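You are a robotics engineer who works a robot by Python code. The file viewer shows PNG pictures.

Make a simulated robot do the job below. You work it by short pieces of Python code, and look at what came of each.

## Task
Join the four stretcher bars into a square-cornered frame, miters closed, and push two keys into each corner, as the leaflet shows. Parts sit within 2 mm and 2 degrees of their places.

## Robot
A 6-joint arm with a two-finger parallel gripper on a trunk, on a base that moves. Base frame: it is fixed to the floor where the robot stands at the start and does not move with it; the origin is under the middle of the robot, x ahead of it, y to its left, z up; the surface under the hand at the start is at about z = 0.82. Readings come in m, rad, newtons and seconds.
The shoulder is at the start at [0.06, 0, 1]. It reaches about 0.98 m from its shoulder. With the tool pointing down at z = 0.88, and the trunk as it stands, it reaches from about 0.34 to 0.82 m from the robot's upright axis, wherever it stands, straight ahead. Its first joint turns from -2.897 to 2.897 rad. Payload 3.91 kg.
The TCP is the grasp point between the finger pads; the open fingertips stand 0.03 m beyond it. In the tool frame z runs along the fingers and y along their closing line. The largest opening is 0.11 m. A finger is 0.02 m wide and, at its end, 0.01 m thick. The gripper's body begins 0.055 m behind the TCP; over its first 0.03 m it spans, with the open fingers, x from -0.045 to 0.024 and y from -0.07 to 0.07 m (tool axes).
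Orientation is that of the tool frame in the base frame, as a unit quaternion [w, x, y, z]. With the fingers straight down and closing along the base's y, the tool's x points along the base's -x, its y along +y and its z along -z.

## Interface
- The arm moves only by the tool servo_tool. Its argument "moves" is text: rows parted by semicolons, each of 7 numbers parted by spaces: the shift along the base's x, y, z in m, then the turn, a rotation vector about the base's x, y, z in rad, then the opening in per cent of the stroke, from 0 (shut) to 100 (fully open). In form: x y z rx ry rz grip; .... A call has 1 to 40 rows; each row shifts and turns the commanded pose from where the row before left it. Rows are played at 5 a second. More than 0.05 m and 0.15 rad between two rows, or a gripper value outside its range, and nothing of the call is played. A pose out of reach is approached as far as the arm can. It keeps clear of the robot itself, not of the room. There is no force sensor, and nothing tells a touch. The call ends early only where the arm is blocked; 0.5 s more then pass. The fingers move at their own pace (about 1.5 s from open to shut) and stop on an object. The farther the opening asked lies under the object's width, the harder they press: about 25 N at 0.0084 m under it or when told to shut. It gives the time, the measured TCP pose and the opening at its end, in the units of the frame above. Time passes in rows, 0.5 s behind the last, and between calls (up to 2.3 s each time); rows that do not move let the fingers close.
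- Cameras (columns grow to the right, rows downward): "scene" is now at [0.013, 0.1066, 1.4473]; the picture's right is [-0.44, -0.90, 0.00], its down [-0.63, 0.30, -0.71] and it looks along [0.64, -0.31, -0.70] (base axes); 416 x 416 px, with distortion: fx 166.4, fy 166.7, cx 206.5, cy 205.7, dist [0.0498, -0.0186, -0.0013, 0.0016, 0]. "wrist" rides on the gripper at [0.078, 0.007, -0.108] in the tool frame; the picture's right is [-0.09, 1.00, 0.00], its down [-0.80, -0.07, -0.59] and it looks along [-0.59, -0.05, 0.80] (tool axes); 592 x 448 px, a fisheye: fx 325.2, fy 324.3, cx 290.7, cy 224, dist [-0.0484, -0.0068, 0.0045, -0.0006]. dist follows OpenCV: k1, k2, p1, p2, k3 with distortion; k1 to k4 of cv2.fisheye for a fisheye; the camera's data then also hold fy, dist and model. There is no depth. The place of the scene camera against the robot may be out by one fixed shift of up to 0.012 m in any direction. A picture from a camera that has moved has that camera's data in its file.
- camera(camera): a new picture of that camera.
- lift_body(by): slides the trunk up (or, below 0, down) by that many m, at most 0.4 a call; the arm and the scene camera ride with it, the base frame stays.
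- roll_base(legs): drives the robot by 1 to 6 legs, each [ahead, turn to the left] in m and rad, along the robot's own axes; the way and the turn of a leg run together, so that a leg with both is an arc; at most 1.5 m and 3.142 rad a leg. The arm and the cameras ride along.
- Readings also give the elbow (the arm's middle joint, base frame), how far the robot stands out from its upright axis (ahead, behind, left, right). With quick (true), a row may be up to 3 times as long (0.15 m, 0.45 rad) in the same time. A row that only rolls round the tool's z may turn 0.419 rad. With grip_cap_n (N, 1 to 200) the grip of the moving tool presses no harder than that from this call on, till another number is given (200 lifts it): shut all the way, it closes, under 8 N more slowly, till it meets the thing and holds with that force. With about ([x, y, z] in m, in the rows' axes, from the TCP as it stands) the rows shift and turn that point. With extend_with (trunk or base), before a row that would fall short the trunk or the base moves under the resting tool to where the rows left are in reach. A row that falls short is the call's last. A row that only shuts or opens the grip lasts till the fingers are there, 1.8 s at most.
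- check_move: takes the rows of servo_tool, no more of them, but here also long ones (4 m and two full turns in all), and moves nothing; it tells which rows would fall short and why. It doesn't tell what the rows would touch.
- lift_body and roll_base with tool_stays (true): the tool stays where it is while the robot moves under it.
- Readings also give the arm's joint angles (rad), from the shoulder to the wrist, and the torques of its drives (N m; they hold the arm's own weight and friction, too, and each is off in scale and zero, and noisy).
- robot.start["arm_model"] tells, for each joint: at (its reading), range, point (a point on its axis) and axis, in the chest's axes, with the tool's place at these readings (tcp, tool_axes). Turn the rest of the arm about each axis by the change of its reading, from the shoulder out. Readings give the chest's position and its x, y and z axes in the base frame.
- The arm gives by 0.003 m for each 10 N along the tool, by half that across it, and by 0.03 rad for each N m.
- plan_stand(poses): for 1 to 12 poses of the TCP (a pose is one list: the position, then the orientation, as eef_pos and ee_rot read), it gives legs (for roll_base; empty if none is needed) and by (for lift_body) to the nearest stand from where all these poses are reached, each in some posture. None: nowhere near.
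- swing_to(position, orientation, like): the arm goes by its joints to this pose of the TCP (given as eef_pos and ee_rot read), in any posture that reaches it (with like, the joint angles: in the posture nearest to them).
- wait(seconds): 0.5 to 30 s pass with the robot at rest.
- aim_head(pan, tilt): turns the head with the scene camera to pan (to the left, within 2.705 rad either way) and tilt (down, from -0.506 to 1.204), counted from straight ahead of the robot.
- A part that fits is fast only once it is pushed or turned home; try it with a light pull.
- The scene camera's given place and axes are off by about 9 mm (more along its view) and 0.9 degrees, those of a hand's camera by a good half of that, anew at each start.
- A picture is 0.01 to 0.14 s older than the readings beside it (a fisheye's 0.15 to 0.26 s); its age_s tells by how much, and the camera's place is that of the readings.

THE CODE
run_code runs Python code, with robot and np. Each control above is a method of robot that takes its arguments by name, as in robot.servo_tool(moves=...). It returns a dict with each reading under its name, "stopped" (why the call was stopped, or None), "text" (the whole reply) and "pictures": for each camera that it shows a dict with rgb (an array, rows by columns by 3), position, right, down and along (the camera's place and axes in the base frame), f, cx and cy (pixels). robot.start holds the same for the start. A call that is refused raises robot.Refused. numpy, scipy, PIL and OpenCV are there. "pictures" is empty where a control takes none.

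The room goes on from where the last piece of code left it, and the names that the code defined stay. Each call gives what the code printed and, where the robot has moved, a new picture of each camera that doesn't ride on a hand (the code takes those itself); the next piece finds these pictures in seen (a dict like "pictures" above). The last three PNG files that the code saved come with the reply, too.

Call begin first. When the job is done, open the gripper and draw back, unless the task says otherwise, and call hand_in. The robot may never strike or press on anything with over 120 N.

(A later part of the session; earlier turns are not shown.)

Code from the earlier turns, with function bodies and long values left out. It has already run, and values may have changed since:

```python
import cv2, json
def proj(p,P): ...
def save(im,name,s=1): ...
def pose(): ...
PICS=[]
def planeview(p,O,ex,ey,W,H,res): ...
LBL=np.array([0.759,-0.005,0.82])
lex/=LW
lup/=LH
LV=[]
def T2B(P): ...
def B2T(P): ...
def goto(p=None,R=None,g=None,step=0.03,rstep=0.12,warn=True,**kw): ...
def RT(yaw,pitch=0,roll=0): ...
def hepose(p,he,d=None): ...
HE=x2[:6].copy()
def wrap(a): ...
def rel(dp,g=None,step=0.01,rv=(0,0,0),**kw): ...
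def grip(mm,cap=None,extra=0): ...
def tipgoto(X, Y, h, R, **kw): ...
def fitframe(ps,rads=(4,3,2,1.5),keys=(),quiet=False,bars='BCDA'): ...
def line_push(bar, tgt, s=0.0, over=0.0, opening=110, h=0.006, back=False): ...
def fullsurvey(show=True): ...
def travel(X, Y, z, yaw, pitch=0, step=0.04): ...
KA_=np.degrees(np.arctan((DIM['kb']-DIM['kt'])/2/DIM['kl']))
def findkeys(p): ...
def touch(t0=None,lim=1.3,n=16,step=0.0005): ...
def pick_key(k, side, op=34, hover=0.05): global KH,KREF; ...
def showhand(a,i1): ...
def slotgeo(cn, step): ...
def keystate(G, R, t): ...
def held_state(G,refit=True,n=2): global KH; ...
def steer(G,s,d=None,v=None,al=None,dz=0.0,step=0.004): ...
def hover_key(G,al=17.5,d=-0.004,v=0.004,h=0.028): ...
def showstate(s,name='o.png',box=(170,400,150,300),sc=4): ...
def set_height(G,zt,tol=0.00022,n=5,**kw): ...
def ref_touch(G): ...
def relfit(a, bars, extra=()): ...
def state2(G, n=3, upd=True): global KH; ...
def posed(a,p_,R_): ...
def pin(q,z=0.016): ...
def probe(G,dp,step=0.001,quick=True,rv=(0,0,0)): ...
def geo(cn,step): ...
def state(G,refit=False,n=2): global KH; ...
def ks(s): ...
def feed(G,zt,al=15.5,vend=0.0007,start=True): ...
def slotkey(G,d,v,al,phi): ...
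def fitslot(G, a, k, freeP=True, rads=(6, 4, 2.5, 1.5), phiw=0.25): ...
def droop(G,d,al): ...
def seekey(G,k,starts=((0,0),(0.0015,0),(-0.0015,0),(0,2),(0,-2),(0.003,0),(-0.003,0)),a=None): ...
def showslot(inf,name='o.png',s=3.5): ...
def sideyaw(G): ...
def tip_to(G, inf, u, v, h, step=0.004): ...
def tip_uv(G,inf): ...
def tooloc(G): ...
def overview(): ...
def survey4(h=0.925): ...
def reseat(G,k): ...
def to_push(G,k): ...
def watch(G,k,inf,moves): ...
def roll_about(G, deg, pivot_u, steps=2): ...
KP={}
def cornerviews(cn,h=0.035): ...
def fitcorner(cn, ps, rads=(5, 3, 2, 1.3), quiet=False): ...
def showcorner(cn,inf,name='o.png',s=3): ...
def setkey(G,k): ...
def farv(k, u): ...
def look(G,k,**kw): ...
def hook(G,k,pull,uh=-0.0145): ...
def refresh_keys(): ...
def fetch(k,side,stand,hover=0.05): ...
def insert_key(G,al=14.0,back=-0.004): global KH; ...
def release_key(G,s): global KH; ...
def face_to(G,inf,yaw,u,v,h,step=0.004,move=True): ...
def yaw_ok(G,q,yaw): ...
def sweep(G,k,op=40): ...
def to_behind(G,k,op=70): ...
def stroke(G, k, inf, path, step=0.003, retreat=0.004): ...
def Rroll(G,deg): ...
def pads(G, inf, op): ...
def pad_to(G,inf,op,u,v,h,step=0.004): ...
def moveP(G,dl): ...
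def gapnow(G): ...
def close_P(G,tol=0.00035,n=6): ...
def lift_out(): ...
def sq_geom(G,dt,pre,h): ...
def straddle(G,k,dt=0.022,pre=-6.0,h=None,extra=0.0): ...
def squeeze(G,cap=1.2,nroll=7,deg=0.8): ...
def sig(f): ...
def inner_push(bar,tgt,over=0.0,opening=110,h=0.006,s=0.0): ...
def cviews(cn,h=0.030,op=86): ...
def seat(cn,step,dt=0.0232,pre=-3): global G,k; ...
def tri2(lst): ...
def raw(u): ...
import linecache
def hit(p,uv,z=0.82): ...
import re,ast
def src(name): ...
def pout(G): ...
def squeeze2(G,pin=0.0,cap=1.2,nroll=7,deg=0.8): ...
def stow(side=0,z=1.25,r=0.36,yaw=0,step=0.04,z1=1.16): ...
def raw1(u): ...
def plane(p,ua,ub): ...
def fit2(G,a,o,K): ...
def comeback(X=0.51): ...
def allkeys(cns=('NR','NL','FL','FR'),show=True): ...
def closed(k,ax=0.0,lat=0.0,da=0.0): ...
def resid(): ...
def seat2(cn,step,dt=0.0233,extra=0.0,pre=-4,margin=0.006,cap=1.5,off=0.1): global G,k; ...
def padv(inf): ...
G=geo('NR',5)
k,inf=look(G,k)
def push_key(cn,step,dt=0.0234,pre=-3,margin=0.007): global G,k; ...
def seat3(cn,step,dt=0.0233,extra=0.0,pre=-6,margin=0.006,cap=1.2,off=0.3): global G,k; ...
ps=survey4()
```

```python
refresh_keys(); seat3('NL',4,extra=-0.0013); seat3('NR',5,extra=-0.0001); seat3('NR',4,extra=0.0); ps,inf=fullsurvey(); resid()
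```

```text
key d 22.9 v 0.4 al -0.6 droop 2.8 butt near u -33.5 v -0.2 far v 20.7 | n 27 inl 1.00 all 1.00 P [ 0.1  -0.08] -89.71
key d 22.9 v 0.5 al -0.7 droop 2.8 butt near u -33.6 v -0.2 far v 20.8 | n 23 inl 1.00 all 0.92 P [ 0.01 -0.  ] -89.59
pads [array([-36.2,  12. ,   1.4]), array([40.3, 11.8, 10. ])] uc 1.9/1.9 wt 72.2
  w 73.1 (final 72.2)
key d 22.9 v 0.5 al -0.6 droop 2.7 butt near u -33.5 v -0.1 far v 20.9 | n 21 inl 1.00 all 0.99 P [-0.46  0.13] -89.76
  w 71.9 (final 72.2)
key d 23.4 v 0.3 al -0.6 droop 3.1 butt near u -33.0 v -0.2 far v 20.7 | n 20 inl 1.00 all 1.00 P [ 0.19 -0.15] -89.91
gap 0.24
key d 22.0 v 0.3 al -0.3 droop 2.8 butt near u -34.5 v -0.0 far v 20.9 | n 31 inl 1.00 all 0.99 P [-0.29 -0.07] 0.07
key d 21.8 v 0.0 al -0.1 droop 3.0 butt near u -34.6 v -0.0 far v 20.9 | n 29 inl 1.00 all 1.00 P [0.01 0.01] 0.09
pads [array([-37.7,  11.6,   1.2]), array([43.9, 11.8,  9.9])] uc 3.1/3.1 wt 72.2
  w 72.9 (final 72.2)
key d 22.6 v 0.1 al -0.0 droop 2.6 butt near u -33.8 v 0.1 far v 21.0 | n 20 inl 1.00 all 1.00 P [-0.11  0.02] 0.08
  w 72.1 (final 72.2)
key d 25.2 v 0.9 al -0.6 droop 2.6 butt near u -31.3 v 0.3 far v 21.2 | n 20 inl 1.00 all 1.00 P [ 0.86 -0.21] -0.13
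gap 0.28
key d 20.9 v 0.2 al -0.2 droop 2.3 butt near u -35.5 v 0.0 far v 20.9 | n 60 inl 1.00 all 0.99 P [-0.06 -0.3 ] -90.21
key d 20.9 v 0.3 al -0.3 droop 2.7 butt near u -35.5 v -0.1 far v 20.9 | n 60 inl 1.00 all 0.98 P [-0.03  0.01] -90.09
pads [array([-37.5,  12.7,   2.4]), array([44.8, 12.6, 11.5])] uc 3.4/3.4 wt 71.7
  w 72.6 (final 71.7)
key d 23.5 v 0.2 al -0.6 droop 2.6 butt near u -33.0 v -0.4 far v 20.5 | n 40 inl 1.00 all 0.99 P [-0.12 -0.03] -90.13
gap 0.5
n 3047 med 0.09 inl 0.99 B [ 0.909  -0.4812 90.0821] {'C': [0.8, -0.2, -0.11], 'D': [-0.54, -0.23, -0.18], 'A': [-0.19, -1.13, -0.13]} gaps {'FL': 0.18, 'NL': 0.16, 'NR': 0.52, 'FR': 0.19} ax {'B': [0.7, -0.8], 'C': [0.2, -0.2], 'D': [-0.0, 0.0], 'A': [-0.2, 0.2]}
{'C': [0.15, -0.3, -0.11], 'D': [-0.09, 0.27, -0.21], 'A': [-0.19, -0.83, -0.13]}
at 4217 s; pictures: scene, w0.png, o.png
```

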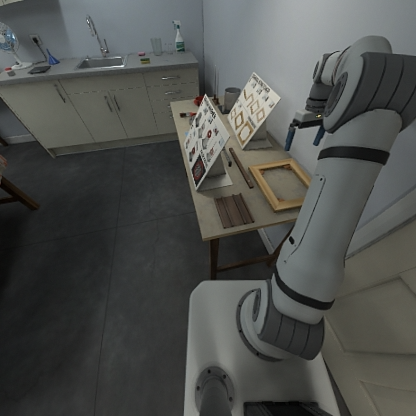

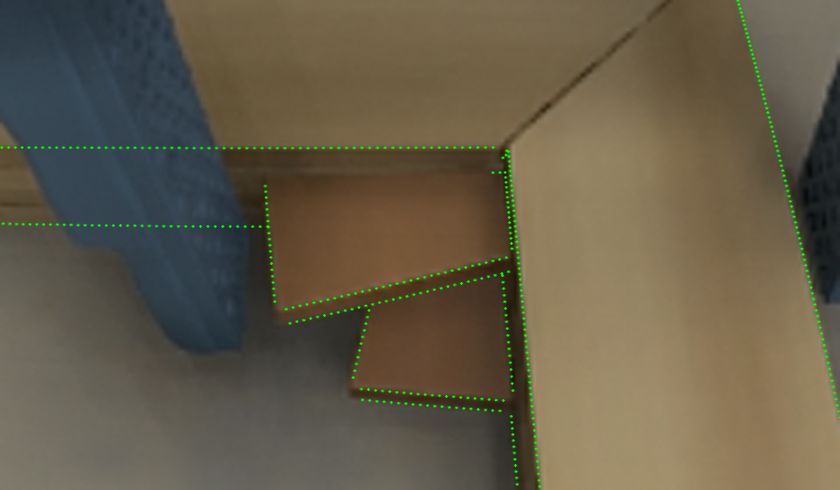

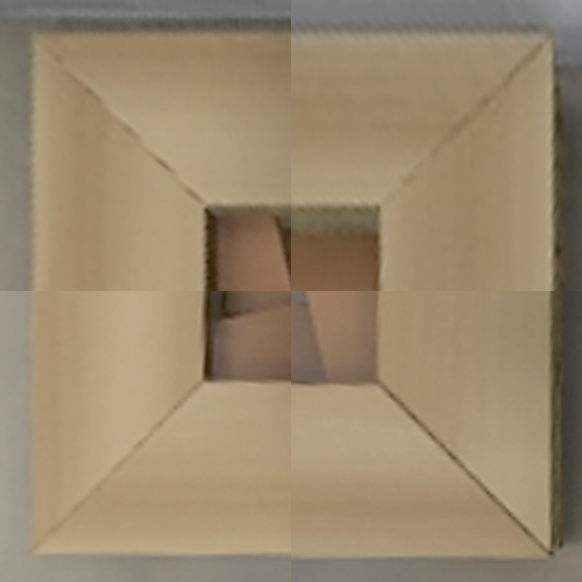

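```python
refresh_keys(); allkeys(('NR',),False)
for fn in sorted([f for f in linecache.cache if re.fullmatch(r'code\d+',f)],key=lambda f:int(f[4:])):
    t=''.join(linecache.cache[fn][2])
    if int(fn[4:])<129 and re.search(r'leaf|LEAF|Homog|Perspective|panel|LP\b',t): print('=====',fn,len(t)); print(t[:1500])
```

```text
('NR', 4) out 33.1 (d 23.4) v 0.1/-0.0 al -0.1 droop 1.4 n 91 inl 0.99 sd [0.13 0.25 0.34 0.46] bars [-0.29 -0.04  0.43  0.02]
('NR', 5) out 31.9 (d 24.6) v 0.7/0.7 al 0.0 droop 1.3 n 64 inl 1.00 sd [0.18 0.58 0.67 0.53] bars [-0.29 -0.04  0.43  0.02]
at 4233 s; pictures: scene, c.png
```

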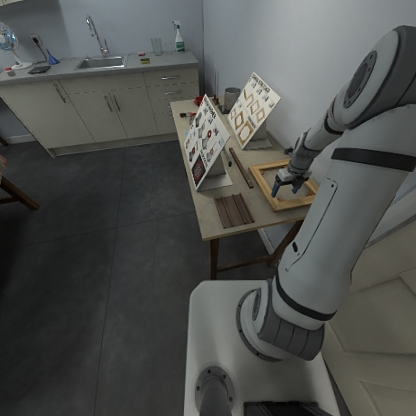

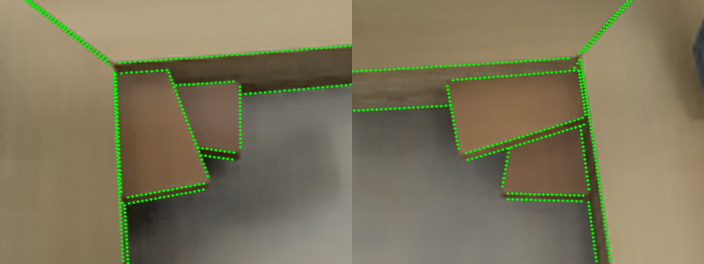

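```python
tgt=T2B([0.73,-0.09,0.885])
for i,p in enumerate(PICS):
    d=np.linalg.norm(p['position']-tgt); uv=proj(p,tgt)
    if d<0.33 and 30<uv[0]<560 and 20<uv[1]<290: print(i,B2T(p['position']).round(3),round(d,3),np.round(uv),p.get('open'))
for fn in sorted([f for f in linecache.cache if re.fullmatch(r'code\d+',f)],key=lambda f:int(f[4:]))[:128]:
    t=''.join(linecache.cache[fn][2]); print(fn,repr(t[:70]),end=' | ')
```

```text
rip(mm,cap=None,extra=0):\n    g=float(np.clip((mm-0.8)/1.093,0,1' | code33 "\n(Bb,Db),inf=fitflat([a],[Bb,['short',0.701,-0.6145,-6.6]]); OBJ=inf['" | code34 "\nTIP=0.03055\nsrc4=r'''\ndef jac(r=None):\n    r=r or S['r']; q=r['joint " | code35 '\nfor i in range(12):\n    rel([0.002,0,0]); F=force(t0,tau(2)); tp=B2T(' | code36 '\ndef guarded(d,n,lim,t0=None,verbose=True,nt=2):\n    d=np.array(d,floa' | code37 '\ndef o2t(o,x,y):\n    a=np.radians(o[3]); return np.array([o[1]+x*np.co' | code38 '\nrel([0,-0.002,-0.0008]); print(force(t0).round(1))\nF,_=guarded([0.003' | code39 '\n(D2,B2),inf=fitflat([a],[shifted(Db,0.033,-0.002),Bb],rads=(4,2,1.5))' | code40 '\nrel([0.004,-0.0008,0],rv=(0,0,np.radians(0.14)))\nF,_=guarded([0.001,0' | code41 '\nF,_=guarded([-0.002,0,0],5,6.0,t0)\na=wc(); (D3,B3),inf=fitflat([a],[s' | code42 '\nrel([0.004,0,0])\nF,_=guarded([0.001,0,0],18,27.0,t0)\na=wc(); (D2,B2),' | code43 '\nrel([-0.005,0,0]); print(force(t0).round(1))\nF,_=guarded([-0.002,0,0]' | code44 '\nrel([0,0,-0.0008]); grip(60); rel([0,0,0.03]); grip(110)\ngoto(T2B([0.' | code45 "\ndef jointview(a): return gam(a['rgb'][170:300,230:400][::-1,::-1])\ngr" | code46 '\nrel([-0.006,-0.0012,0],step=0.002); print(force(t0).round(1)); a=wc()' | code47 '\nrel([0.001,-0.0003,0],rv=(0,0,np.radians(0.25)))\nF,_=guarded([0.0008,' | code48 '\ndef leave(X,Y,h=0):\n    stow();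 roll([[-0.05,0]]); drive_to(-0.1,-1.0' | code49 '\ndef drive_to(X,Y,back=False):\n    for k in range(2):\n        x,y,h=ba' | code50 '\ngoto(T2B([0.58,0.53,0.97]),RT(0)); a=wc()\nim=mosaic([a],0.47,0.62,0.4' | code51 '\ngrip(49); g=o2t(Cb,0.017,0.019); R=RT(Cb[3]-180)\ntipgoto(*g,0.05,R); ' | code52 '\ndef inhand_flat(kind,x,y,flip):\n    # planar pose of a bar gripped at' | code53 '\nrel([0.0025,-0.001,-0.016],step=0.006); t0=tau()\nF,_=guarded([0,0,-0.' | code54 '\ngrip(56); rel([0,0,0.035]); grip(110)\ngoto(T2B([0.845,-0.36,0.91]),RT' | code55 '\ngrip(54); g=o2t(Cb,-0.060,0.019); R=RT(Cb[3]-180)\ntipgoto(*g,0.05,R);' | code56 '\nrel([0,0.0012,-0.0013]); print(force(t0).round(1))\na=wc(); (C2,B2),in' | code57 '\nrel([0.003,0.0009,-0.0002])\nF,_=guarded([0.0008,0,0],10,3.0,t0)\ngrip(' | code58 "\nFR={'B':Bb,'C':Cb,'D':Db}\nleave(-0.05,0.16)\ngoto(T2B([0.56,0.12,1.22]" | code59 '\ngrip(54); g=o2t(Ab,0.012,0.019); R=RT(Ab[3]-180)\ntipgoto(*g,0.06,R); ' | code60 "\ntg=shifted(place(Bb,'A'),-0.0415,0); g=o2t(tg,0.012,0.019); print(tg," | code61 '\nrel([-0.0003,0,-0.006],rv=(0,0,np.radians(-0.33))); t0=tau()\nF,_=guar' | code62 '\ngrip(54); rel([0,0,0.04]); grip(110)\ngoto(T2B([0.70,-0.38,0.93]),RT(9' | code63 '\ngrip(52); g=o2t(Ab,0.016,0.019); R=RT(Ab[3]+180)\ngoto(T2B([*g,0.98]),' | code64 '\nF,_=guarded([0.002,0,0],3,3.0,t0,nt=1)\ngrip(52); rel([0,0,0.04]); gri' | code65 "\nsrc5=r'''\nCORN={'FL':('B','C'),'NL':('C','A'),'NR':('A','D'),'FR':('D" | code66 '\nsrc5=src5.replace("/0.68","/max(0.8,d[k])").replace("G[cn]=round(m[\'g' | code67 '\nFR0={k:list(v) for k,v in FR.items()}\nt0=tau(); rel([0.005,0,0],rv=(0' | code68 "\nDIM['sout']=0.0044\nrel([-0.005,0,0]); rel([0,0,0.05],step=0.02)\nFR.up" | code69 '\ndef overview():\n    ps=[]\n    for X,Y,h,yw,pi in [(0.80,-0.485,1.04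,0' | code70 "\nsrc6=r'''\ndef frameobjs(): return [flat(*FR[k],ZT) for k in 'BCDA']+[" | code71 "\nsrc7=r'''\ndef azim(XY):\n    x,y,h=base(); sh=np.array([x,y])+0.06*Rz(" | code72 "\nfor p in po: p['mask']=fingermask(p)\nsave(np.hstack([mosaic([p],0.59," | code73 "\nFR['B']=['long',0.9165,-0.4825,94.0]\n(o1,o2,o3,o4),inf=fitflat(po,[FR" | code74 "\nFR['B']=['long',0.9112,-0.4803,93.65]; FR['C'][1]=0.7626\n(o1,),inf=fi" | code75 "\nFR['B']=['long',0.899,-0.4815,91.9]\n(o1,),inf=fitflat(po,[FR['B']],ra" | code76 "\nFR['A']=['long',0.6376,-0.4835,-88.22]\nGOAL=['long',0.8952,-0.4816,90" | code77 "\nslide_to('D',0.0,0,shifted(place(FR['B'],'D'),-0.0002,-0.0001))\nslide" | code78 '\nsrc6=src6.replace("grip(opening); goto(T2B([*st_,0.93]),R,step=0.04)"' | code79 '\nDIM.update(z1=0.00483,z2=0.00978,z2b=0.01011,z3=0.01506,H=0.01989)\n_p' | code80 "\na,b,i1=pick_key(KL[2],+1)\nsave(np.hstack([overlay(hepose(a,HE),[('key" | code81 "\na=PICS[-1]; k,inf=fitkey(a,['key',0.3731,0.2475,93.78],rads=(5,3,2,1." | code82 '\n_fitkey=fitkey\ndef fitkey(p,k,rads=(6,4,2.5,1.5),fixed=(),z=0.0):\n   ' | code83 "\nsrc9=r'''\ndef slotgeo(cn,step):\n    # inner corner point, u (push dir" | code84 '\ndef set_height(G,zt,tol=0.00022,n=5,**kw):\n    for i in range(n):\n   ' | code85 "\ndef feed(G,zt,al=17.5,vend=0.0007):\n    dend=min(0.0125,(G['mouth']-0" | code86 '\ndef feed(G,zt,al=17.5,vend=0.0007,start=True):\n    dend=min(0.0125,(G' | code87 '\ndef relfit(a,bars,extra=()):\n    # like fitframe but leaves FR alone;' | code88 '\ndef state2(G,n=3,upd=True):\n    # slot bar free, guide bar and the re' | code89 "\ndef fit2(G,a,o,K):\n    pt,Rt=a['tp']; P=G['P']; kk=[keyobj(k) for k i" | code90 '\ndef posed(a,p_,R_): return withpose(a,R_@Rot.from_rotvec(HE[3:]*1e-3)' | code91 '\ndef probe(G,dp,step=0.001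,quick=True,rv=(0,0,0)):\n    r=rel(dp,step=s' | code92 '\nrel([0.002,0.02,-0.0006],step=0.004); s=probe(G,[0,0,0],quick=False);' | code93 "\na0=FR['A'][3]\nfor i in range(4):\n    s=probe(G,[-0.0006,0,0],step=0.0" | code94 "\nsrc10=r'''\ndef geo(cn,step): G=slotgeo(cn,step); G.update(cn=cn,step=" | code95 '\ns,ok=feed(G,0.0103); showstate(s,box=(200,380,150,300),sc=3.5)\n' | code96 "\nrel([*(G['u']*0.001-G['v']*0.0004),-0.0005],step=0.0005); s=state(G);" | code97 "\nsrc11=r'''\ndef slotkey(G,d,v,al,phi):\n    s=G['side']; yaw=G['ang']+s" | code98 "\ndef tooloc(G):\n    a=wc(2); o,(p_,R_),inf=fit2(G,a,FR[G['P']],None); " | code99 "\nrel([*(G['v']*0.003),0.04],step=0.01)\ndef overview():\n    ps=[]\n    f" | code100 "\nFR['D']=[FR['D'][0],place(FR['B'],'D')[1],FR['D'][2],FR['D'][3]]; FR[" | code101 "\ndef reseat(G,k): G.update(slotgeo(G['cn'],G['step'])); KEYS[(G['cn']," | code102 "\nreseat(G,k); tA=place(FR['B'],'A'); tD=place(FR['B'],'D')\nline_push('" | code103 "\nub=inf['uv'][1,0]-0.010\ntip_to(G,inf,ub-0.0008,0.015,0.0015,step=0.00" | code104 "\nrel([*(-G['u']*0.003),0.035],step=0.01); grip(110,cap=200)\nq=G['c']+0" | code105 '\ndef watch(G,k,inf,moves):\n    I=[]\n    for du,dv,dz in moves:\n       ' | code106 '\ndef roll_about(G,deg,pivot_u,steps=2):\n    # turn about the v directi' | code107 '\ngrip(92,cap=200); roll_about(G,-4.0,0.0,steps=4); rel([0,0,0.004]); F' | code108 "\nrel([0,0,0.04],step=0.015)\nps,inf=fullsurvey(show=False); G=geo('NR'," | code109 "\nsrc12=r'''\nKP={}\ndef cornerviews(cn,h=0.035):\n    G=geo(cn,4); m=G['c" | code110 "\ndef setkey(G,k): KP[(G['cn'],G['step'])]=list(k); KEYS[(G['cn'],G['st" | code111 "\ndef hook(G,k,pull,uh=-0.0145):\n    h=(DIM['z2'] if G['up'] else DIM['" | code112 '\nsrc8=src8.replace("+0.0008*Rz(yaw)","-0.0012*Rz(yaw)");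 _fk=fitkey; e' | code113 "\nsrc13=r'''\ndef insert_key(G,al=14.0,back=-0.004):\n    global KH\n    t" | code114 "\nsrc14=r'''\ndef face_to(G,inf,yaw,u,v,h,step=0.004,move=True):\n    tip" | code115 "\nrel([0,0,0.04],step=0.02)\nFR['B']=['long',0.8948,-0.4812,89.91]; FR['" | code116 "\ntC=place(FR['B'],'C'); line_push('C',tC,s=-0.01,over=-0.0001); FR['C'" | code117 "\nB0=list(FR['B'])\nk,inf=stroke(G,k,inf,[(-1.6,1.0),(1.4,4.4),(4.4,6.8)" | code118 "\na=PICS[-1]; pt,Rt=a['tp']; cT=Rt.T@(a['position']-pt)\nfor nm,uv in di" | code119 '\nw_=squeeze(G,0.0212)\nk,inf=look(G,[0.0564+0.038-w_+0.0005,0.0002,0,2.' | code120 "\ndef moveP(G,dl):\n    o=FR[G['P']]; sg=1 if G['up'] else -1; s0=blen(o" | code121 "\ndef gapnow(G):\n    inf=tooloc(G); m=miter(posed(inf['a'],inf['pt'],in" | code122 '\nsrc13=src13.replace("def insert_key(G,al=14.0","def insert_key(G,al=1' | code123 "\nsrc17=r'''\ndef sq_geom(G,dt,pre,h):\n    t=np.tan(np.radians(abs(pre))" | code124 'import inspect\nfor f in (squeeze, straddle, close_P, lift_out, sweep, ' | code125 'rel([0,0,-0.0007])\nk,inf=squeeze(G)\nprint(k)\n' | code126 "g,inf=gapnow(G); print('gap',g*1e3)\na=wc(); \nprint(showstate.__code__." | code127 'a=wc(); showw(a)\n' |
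at 4233 s; pictures: none, as the robot has not moved
```

```python
for i,p in enumerate(PICS):
    d=np.linalg.norm(p['position']-tgt); uv=proj(p,tgt)
    if d<0.36 and 30<uv[0]<560 and 20<uv[1]<290: print(i,B2T(p['position']).round(3),round(d,3),np.round(uv),p.get('open'))
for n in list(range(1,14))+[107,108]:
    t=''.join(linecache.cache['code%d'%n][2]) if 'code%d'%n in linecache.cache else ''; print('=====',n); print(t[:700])
```

```text
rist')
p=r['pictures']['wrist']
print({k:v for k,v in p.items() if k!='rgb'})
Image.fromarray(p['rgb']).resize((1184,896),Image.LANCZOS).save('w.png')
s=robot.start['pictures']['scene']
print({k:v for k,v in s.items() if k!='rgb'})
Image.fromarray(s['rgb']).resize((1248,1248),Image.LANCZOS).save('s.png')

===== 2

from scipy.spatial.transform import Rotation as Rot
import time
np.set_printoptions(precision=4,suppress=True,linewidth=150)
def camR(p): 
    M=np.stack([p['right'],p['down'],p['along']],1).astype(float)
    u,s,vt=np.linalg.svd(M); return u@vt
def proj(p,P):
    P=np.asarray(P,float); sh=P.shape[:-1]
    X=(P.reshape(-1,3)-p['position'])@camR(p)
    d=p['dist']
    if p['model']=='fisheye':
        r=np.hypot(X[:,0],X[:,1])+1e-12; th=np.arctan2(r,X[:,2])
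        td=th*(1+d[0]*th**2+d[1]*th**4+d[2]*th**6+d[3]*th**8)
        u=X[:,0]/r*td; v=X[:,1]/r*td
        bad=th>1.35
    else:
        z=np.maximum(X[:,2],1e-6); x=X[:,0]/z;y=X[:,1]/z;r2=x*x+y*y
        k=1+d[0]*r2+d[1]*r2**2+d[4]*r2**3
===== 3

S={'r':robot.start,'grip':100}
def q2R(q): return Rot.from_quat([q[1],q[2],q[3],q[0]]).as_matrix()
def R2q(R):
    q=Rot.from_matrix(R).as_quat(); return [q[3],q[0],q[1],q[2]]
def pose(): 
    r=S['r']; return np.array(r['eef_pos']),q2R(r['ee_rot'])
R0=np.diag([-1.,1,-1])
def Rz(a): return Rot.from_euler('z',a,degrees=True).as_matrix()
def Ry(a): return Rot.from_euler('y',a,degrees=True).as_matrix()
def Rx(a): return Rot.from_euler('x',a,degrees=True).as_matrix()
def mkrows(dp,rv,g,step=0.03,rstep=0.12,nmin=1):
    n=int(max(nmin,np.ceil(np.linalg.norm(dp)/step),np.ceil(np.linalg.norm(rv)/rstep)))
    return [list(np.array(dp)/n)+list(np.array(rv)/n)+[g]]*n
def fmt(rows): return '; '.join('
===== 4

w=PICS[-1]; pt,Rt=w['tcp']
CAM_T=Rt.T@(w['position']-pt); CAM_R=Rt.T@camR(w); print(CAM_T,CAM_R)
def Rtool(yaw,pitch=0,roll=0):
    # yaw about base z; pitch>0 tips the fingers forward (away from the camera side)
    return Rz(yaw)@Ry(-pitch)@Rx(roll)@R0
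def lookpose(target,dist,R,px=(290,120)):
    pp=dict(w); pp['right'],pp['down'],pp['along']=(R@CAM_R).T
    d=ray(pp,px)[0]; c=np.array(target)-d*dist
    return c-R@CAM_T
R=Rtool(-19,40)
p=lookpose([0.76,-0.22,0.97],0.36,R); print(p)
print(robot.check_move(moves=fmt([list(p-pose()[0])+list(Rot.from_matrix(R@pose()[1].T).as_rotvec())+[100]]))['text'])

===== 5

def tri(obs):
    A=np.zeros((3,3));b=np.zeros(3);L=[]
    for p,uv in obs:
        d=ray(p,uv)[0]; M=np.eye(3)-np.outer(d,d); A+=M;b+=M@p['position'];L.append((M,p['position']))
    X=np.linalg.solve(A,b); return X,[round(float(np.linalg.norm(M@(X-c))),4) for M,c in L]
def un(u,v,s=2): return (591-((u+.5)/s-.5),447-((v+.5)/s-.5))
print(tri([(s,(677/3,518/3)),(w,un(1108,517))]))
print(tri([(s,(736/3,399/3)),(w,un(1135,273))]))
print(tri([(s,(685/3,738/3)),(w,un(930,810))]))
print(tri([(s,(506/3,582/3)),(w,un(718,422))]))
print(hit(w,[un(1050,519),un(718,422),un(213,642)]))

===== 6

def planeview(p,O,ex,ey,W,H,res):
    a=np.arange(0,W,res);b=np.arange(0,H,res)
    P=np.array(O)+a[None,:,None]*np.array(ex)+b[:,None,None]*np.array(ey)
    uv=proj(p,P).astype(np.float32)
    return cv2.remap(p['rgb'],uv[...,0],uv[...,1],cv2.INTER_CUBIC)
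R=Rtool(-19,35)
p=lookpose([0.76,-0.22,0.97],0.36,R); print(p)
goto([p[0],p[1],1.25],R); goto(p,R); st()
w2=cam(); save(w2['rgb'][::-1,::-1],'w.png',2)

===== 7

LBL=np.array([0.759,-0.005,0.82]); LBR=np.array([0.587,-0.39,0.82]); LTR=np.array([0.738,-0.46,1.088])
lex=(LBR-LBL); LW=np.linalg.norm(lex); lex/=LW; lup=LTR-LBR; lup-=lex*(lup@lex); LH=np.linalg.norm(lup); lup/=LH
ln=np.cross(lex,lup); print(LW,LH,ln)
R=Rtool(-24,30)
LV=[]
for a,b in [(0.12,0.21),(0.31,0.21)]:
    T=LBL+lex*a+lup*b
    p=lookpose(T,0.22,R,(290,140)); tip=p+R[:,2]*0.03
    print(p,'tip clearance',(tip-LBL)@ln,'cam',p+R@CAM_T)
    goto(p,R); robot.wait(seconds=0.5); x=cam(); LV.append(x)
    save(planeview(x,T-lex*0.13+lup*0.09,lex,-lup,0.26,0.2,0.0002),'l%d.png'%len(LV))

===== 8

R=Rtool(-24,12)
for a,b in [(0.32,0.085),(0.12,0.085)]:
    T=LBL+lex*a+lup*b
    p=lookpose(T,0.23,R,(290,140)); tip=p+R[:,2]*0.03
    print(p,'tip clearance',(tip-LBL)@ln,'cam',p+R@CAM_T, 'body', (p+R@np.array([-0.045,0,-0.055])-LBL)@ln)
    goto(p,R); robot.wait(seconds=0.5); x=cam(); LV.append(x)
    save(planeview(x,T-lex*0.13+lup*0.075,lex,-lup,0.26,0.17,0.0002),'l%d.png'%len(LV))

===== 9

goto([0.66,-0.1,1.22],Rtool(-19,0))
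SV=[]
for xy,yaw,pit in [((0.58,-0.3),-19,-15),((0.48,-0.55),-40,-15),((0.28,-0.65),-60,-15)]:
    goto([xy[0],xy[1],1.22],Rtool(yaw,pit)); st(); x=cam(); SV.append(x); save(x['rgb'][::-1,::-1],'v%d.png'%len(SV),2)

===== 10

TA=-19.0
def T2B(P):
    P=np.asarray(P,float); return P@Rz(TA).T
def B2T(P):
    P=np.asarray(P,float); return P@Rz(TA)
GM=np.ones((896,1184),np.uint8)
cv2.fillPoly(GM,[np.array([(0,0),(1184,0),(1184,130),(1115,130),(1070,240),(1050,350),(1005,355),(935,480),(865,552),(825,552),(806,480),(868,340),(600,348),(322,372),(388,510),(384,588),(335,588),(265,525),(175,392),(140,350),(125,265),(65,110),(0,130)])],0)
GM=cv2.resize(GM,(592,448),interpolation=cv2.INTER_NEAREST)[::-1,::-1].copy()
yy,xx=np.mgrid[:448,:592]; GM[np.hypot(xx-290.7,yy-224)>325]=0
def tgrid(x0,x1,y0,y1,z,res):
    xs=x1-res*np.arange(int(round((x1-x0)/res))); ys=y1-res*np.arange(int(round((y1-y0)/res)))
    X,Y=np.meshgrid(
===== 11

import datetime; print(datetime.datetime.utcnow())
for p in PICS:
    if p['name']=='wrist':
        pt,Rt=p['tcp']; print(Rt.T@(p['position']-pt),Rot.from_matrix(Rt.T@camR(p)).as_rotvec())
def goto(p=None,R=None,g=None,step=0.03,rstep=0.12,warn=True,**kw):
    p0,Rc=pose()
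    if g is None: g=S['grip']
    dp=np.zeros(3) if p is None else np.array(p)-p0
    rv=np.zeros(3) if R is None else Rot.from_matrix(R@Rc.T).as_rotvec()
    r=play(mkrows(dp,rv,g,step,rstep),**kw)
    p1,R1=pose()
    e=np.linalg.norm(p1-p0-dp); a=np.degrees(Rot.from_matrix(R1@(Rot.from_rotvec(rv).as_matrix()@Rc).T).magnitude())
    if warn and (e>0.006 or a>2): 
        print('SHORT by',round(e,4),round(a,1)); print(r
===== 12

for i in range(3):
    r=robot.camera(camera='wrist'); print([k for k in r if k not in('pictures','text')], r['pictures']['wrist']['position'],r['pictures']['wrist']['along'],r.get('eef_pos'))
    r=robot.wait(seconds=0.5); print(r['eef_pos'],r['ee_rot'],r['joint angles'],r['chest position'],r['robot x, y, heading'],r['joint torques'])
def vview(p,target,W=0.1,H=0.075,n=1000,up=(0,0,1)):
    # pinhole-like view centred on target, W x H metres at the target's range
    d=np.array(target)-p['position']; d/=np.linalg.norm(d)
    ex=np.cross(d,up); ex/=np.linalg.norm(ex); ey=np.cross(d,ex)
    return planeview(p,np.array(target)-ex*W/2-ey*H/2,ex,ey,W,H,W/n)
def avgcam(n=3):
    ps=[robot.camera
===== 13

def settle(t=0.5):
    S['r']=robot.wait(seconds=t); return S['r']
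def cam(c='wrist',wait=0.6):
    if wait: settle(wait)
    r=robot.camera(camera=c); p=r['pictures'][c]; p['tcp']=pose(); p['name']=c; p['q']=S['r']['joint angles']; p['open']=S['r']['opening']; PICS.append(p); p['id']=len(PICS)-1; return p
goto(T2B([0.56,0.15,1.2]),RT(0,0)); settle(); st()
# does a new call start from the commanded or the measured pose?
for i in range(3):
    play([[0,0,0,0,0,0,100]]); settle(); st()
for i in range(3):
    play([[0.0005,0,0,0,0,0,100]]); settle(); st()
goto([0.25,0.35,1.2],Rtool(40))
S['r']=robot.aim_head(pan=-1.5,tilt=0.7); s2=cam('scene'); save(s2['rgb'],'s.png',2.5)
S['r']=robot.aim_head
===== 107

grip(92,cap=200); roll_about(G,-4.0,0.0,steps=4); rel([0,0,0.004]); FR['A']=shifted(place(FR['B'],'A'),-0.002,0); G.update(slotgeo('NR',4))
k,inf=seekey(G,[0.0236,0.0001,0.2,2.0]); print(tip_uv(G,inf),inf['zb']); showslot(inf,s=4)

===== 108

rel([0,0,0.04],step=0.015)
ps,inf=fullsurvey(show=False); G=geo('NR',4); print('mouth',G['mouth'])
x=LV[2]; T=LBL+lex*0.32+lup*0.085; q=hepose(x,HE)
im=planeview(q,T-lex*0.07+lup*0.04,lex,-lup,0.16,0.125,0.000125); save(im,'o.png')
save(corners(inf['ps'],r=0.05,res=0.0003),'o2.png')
at 4233 s; pictures: none, as the robot has not moved
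```

```python
x=LV[2]; T=LBL+lex*0.32+lup*0.085; q=hepose(x,HE)
im=planeview(q,T-lex*0.07+lup*0.04,lex,-lup,0.16,0.125,0.000125); save(im,'o.png'); print(im.shape)
```

```text
(1000, 1280, 3)
at 4233 s; pictures: o.png
```

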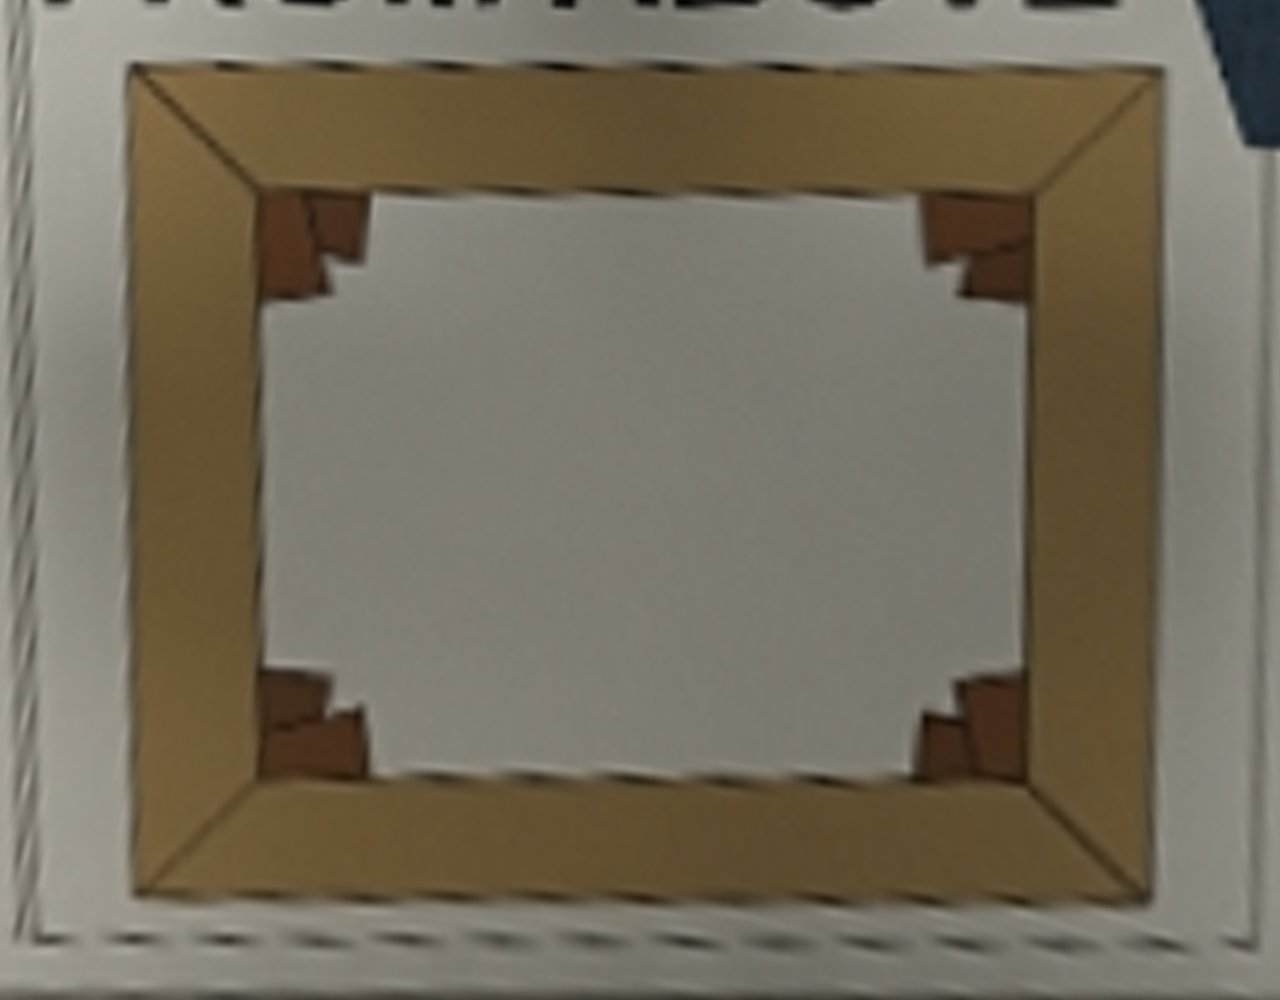

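```python
from scipy.ndimage import map_coordinates
Gi=im[...,2].astype(float)  # blue: background bright, wood and keys dark
Li,Si=304.8-76,254-76
def cross(H,p,dirn,rng=5):
    t=np.linspace(-rng,rng,101); P=np.array(p)[None]+t[:,None]*np.array(dirn); uv=cv2.perspectiveTransform(P[None].astype(np.float64),H)[0]
    v=map_coordinates(Gi,[uv[:,1],uv[:,0]],order=1); hi=v[-12:].mean(); lo=v[:12].mean(); m=(hi+lo)/2
    j=np.where(v<m)[0].max(); return t[j]+(m-v[j])/(v[j+1]-v[j])*0.1
C=np.array([(0,0),(Li,0),(Li,Si),(0,Si)],np.float32); U=np.array([(259,191),(1033,195),(1027,782),(260,776)],np.float32); H=cv2.getPerspectiveTransform(C,U)
for it in range(3):
    L=[]
    for p0,al_,n,ln_ in (((0,0),(1,0),(0,1),Li),((Li,0),(0,1),(-1,0),Si),((0,Si),(1,0),(0,-1),Li),((0,0),(0,1),(1,0),Si)):
        ss=np.linspace(40,ln_-40,60); e=[cross(H,np.array(p0)+s_*np.array(al_),n) for s_ in ss]; c=np.polyfit(ss,e,1); L.append((c[1],c[1]+c[0]*ln_))
    C2=np.array([(L[3][0],L[0][0]),(Li-L[1][0],L[0][1]),(Li-L[1][1],Si-L[2][1]),(L[3][1],Si-L[2][0])],np.float32)
    U=cv2.perspectiveTransform(C2[None],H)[0]; H=cv2.getPerspectiveTransform(C,U)
outs=[]
for cx,cy,sx,sy in ((0,0,1,1),(Li,0,-1,1),(Li,Si,-1,-1),(0,Si,1,-1)):
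    for ax in (0,1):
        vs=np.linspace(4,16,13); e=[]
        for v in vs:
            o=33-v*np.tan(np.radians(KA_)); p=(cx+sx*o,cy+sy*v) if ax==0 else (cx+sx*v,cy+sy*o); e.append(33+cross(H,p,(sx,0) if ax==0 else (0,sy),4))
        outs.append(np.mean(e))
print(np.round(outs,2),np.mean(outs))
```

```text
[32.89 33.08 32.67 32.37 32.56 33.15 32.82 33.2 ] 32.84104741613936
at 4233 s; pictures: none, as the robot has not moved
```

```python
def seat4(cn,step,dt=0.0236,extra=0.0,pre=-6,margin=0.006,n=3):
    global G,k
    p=B2T(pose()[0])
    if p[2]<0.9: goto(T2B([min(p[0],0.83),p[1],0.92]))
    G=geo(cn,step); k,inf=straddle(G,list(KP[(cn,step)]),dt=dt,pre=pre,extra=extra,margin=margin)
    assert inf['inl']>0.88 and inf['kinl']>0.85,(inf['inl'],inf['kinl'])
    wc_=G['wt']+0.0008
    for i in range(n):
        w=grip(wc_*1e3,cap=200,extra=3); print('  cmd %.1f w %.1f (final %.1f)'%(wc_*1e3,w*1e3,G['wt']*1e3))
        if i==0: moveP(G,-extra); refresh_keys()
        grip(wc_*1e3+5.0); k,inf=look(G,[max(k[0],dt-0.0005),0.0002,0.0,2.5])
        if dt-k[0]<0.0003: break
        wc_-=min(dt-k[0],0.0006)
    g=gapnow(G)[0]; print('gap',g and round(g*1e3,2)); showslot(inf,'w0.png')
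    u=G['u']; rel([*(-u*0.001*(pre<-5)),0.012],step=0.004); rel([*(-u*0.004),0.03],step=0.015); rel([*(-u*0.03),0.02],step=0.02); refresh_keys()
refresh_keys(); seat4('FL',5)
```

```text
key d 22.4 v -0.3 al 0.4 droop 2.5 butt near u -34.1 v 0.1 far v 21.0 | n 32 inl 1.00 all 1.00 P [ 1.48 -0.03] -180.06
key d 22.5 v 0.0 al 0.1 droop 2.4 butt near u -34.0 v 0.2 far v 21.1 | n 39 inl 0.97 all 1.00 P [0.03 0.01] -180.06
pads [array([-36.9,  11.9,   1.5]), array([43.4, 11.8,  9.7])] uc 3.4/3.4 wt 71.9
  cmd 72.7 w 73.0 (final 71.9)
key d 23.1 v -0.2 al 0.7 droop 2.4 butt near u -33.3 v 0.4 far v 21.3 | n 32 inl 0.97 all 1.00 P [-0.18  0.06] -180.00
  cmd 72.3 w 71.6 (final 71.9)
key d 23.4 v 0.2 al -0.0 droop 2.0 butt near u -33.0 v 0.2 far v 21.1 | n 33 inl 0.97 all 1.00 P [-0.88  0.14] -179.87
gap 0.73
at 4253 s; pictures: scene, w0.png
```

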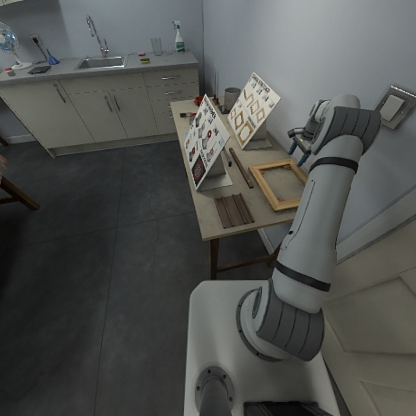

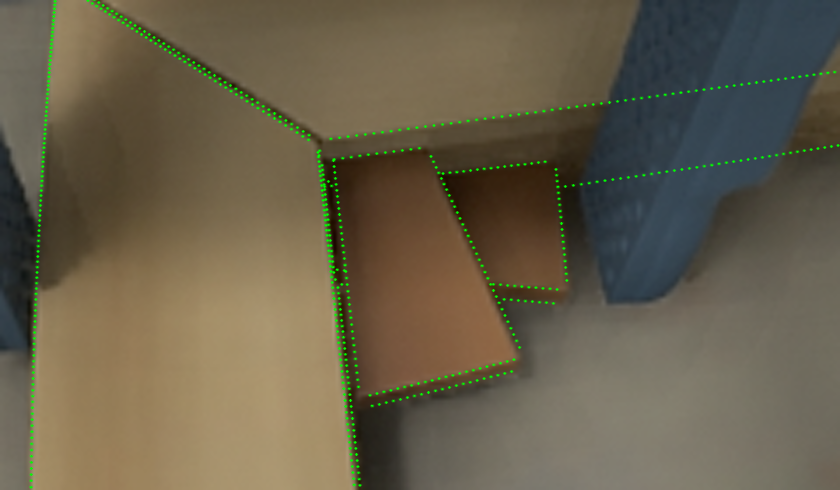

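```python
ps=survey4(); inf=fitframe(ps,(4,2.5),(),True); inf=fitframe(ps,(2,1.5)); resid(); refresh_keys()
seat4('FL',4,extra=-0.0004,pre=-7,margin=0.005); seat4('FR',4,extra=-0.0003,pre=-7,margin=0.005)
ps,inf=fullsurvey(); resid()
```

```text
n 2081 med 0.08 inl 0.97 B [ 0.9088 -0.4815 90.0311] {'C': [0.55, -0.26, 0.11], 'D': [-0.49, 0.28, -0.16], 'A': [-0.26, -1.17, -0.09]} gaps {'FL': 0.51, 'NL': 0.22, 'NR': 0.53, 'FR': 0.2} ax {'B': [0.0, -0.2], 'C': [-0.1, 0.1], 'D': [-0.0, 0.0], 'A': [0.2, -0.2]}
{'C': [-0.1, -0.36, 0.11], 'D': [-0.04, 0.78, -0.19], 'A': [-0.26, -0.87, -0.09]}
key d 22.4 v 1.1 al -0.8 droop 2.6 butt near u -34.0 v 0.4 far v 21.3 | n 70 inl 1.00 all 0.95 P [0.07 0.11] 90.14
key d 22.4 v 1.4 al -1.0 droop 3.1 butt near u -34.1 v 0.4 far v 21.4 | n 73 inl 1.00 all 0.93 P [-0.01  0.  ] 90.13
pads [array([-36.2,  12.7,   2.4]), array([43. , 12.5, 12.2])] uc 3.2/3.2 wt 71.4
  cmd 72.2 w 71.7 (final 71.4)
key d 23.3 v 1.0 al -0.5 droop 1.9 butt near u -33.2 v 0.5 far v 21.4 | n 58 inl 1.00 all 0.93 P [ 0.59 -0.04] 90.18
gap 0.79
key d 22.6 v -0.2 al 0.2 droop 2.8 butt near u -33.9 v 0.1 far v 21.0 | n 29 inl 0.97 all 0.98 P [-0.58 -0.1 ] 90.09
key d 22.6 v -0.2 al 0.2 droop 2.8 butt near u -33.8 v -0.1 far v 20.8 | n 33 inl 0.94 all 0.94 P [-0.   -0.01] 90.05
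pads [array([-36.3,  12. ,   1.8]), array([41.9, 11.8, 11.3])] uc 3.1/3.1 wt 72.1
  cmd 72.9 w 72.8 (final 72.1)
key d 22.7 v -0.1 al 0.3 droop 2.5 butt near u -33.8 v 0.1 far v 21.0 | n 24 inl 1.00 all 0.93 P [-0.1   0.07] 90.05
  cmd 72.3 w 72.1 (final 72.1)
key d 23.7 v 0.8 al -1.0 droop 2.7 butt near u -32.7 v -0.2 far v 20.7 | n 22 inl 1.00 all 0.92 P [-0.58 -0.16] 89.89
gap 0.19
n 3035 med 0.09 inl 0.98 B [ 0.9084 -0.4813 89.9887] {'C': [0.4, -0.35, 0.22], 'D': [0.04, -0.33, -0.1], 'A': [0.24, -0.56, 0.02]} gaps {'FL': 0.48, 'NL': 0.21, 'NR': 0.37, 'FR': 0.13} ax {'B': [0.4, -0.4], 'C': [-0.0, 0.1], 'D': [0.1, -0.1], 'A': [-0.1, 0.1]}
{'C': [-0.25, -0.45, 0.22], 'D': [0.49, 0.17, -0.13], 'A': [0.24, -0.26, 0.02]}
at 4326 s; pictures: scene, w0.png, o.png
```

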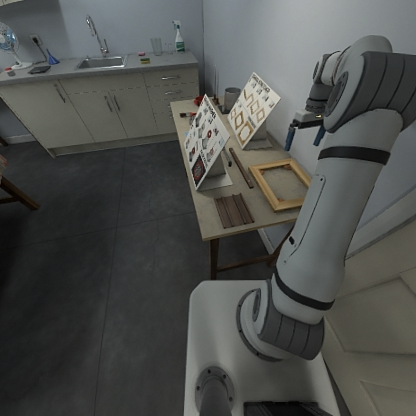

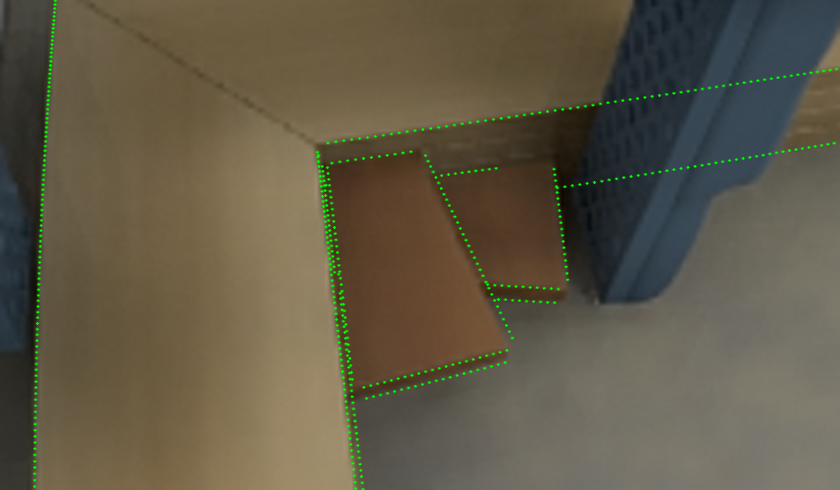

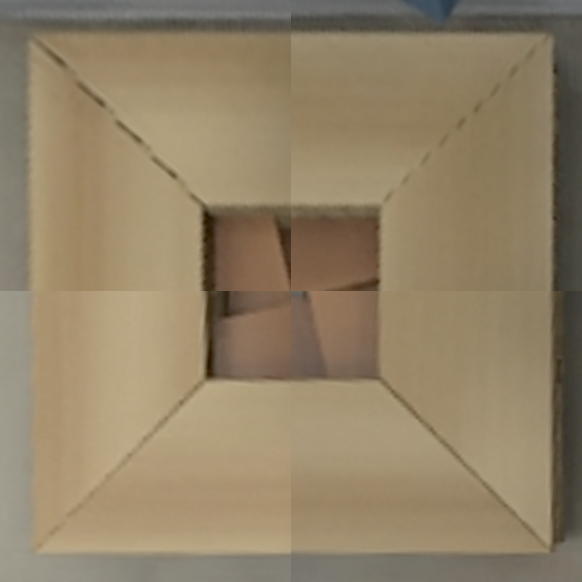

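```python
refresh_keys(); line_push('C',closed('C'),0.0,-0.0007,110); refresh_keys()
ps,inf=fullsurvey(); resid(); refresh_keys(); allkeys()
```

```text
push C from -2.79 da -0.2 n 226 F [-0.  -0.3 -0.4]
n 3047 med 0.09 inl 0.99 B [ 0.9085 -0.4817 89.9614] {'C': [0.47, -0.24, 0.2], 'D': [-0.03, -0.46, -0.12], 'A': [0.23, -0.69, 0.01]} gaps {'FL': 0.39, 'NL': 0.21, 'NR': 0.36, 'FR': 0.13} ax {'B': [0.5, -0.5], 'C': [-0.0, -0.0], 'D': [-0.0, 0.0], 'A': [-0.1, 0.1]}
{'C': [-0.18, -0.34, 0.2], 'D': [0.42, 0.04, -0.15], 'A': [0.23, -0.39, 0.01]}
('NR', 4) out 33.2 (d 23.3) v 0.0/0.2 al 0.1 droop 1.5 n 87 inl 1.00 sd [0.13 0.26 0.35 0.47] bars [-0.53 -0.03 -0.12 -0.01]
('NR', 5) out 31.7 (d 24.8) v 0.5/0.4 al -0.2 droop 2.0 n 65 inl 1.00 sd [0.16 0.5  0.58 0.54] bars [-0.53 -0.03 -0.12 -0.01]
('NL', 4) out 33.3 (d 23.2) v -0.1/0.6 al 0.7 droop 1.3 n 66 inl 1.00 sd [0.16 0.57 0.66 0.5 ] bars [-0.06 -0.01 -0.13  0.03]
('NL', 5) out 33.0 (d 23.5) v 0.4/0.4 al 0.0 droop 1.5 n 91 inl 1.00 sd [0.13 0.23 0.31 0.44] bars [-0.06 -0.01 -0.13  0.03]
('FL', 4) out 33.2 (d 23.3) v 1.0/0.3 al -0.7 droop 2.1 n 96 inl 1.00 sd [0.13 0.21 0.29 0.43] bars [ 0.28 -0.04  0.1  -0.01]
('FL', 5) out 32.9 (d 23.6) v 0.1/0.0 al -0.0 droop 1.5 n 63 inl 0.92 sd [0.2  0.63 0.74 0.53] bars [ 0.28 -0.04  0.1  -0.01]
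('FR', 4) out 32.9 (d 23.6) v 0.8/0.0 al -0.7 droop 1.5 n 71 inl 0.99 sd [0.18 0.57 0.68 0.5 ] bars [-0.08 -0.    0.33  0.1 ]
('FR', 5) out 32.8 (d 23.7) v -0.1/-0.1 al -0.0 droop 1.4 n 97 inl 1.00 sd [0.15 0.26 0.37 0.5 ] bars [-0.08 -0.    0.33  0.1 ]
at 4413 s; pictures: scene, o.png, c.png
```

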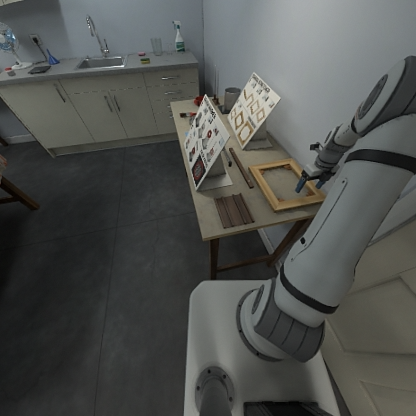

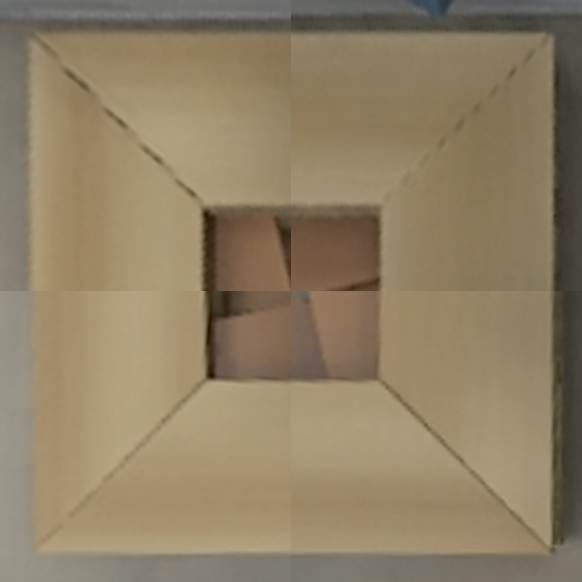

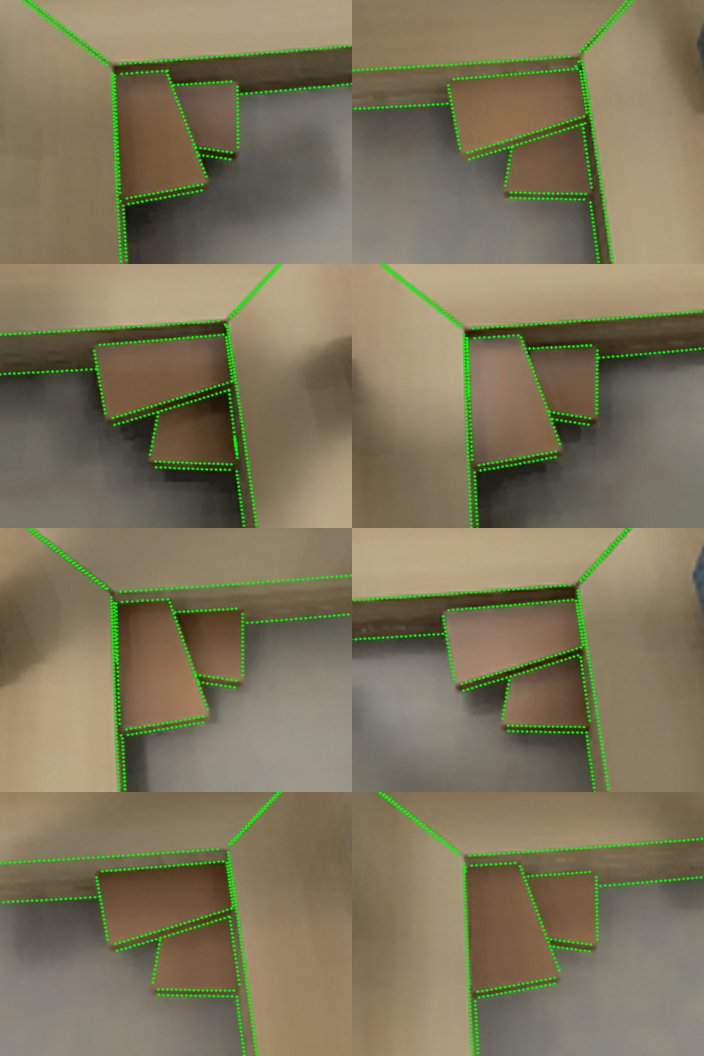

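```python
G=geo('NR',5); k=list(KP[('NR',5)]); yaw=wrap(G['ang']); p=B2T(pose()[0])
if p[2]<0.9: goto(T2B([p[0],p[1],0.91]))
grip(68,cap=200); uc=-0.0345; vc=-0.0083
q=G['c']+uc*G['u']+vc*G['v']; travel(*q,0.91,yaw); tipgoto(*q,0.03,RT(yaw),step=0.015); inf=tooloc(G)
face_to(G,inf,yaw,uc,vc,0.017,step=0.006); inf=tooloc(G); face_to(G,inf,yaw,uc,vc,0.0022,step=0.004)
for i in range(4):
    inf=tooloc(G); t=tip_uv(G,inf); print((t*1e3).round(1))
    if abs(t[1]-vc)<0.00035 and abs(t[0]-uc)<0.0008 and abs(t[2]-0.002)<0.0007: break
    face_to(G,inf,yaw,t[0]+(uc-t[0])*0.7,t[1]+(vc-t[1])*0.7,0.002,step=0.001)
w=grip(0,cap=2.5,extra=8); print('w',w); k,inf=look(G,k); P0=B2T(pose()[0]); d0=k[0]
rel([*(G['u']*0.0014),0],step=0.0005); print('moved',((B2T(pose()[0])-P0)*1e3).round(1)); k,inf=look(G,k)
for i in range(5):
    rel([*(-G['u']*0.0007),0],step=0.0004); print('moved',((B2T(pose()[0])-P0)*1e3).round(1)); k,inf=look(G,[k[0]-0.0003,*k[1:]])
    if k[0]<0.0238: break
showslot(inf,s=4)
```

```text
[jump [-1.7  0.1] 389 0.98 -> [-0.5  0. ] 378 1.0 ]
[-34.7  -8.1   2. ]
w 0.0583
key d 25.2 v 1.4 al -1.7 droop 2.2 butt near u -31.3 v -0.3 far v 20.7 | n 26 inl 1.00 all 1.00 P [-0.2  -0.09] -0.13
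moved [-1.8  0.5  0.8]
key d 25.4 v 1.0 al -1.1 droop 2.4 butt near u -31.1 v -0.1 far v 20.8 | n 33 inl 0.97 all 1.00 P [0.08 0.07] -0.06
moved [-1.8  0.4  0.8]
key d 25.5 v 1.4 al -1.8 droop 2.3 butt near u -31.0 v -0.3 far v 20.6 | n 30 inl 1.00 all 1.00 P [-0.02 -0.  ] -0.06
moved [0.3 1.  1.8]
key d 24.4 v 1.5 al -1.9 droop 2.1 butt near u -32.1 v -0.3 far v 20.7 | n 27 inl 1.00 all 1.00 P [-0.16  0.08] 0.01
moved [0.4 1.1 1.8]
key d 24.4 v 1.5 al -1.9 droop 2.3 butt near u -32.1 v -0.3 far v 20.7 | n 27 inl 1.00 all 1.00 P [-0.06 -0.02] -0.00
moved [0.2 2.  0.3]
key d 23.5 v 1.6 al -1.9 droop 2.3 butt near u -33.0 v -0.3 far v 20.7 | n 27 inl 1.00 all 1.00 P [-0.61 -0.06] -0.06
at 4446 s; pictures: scene, o.png
```

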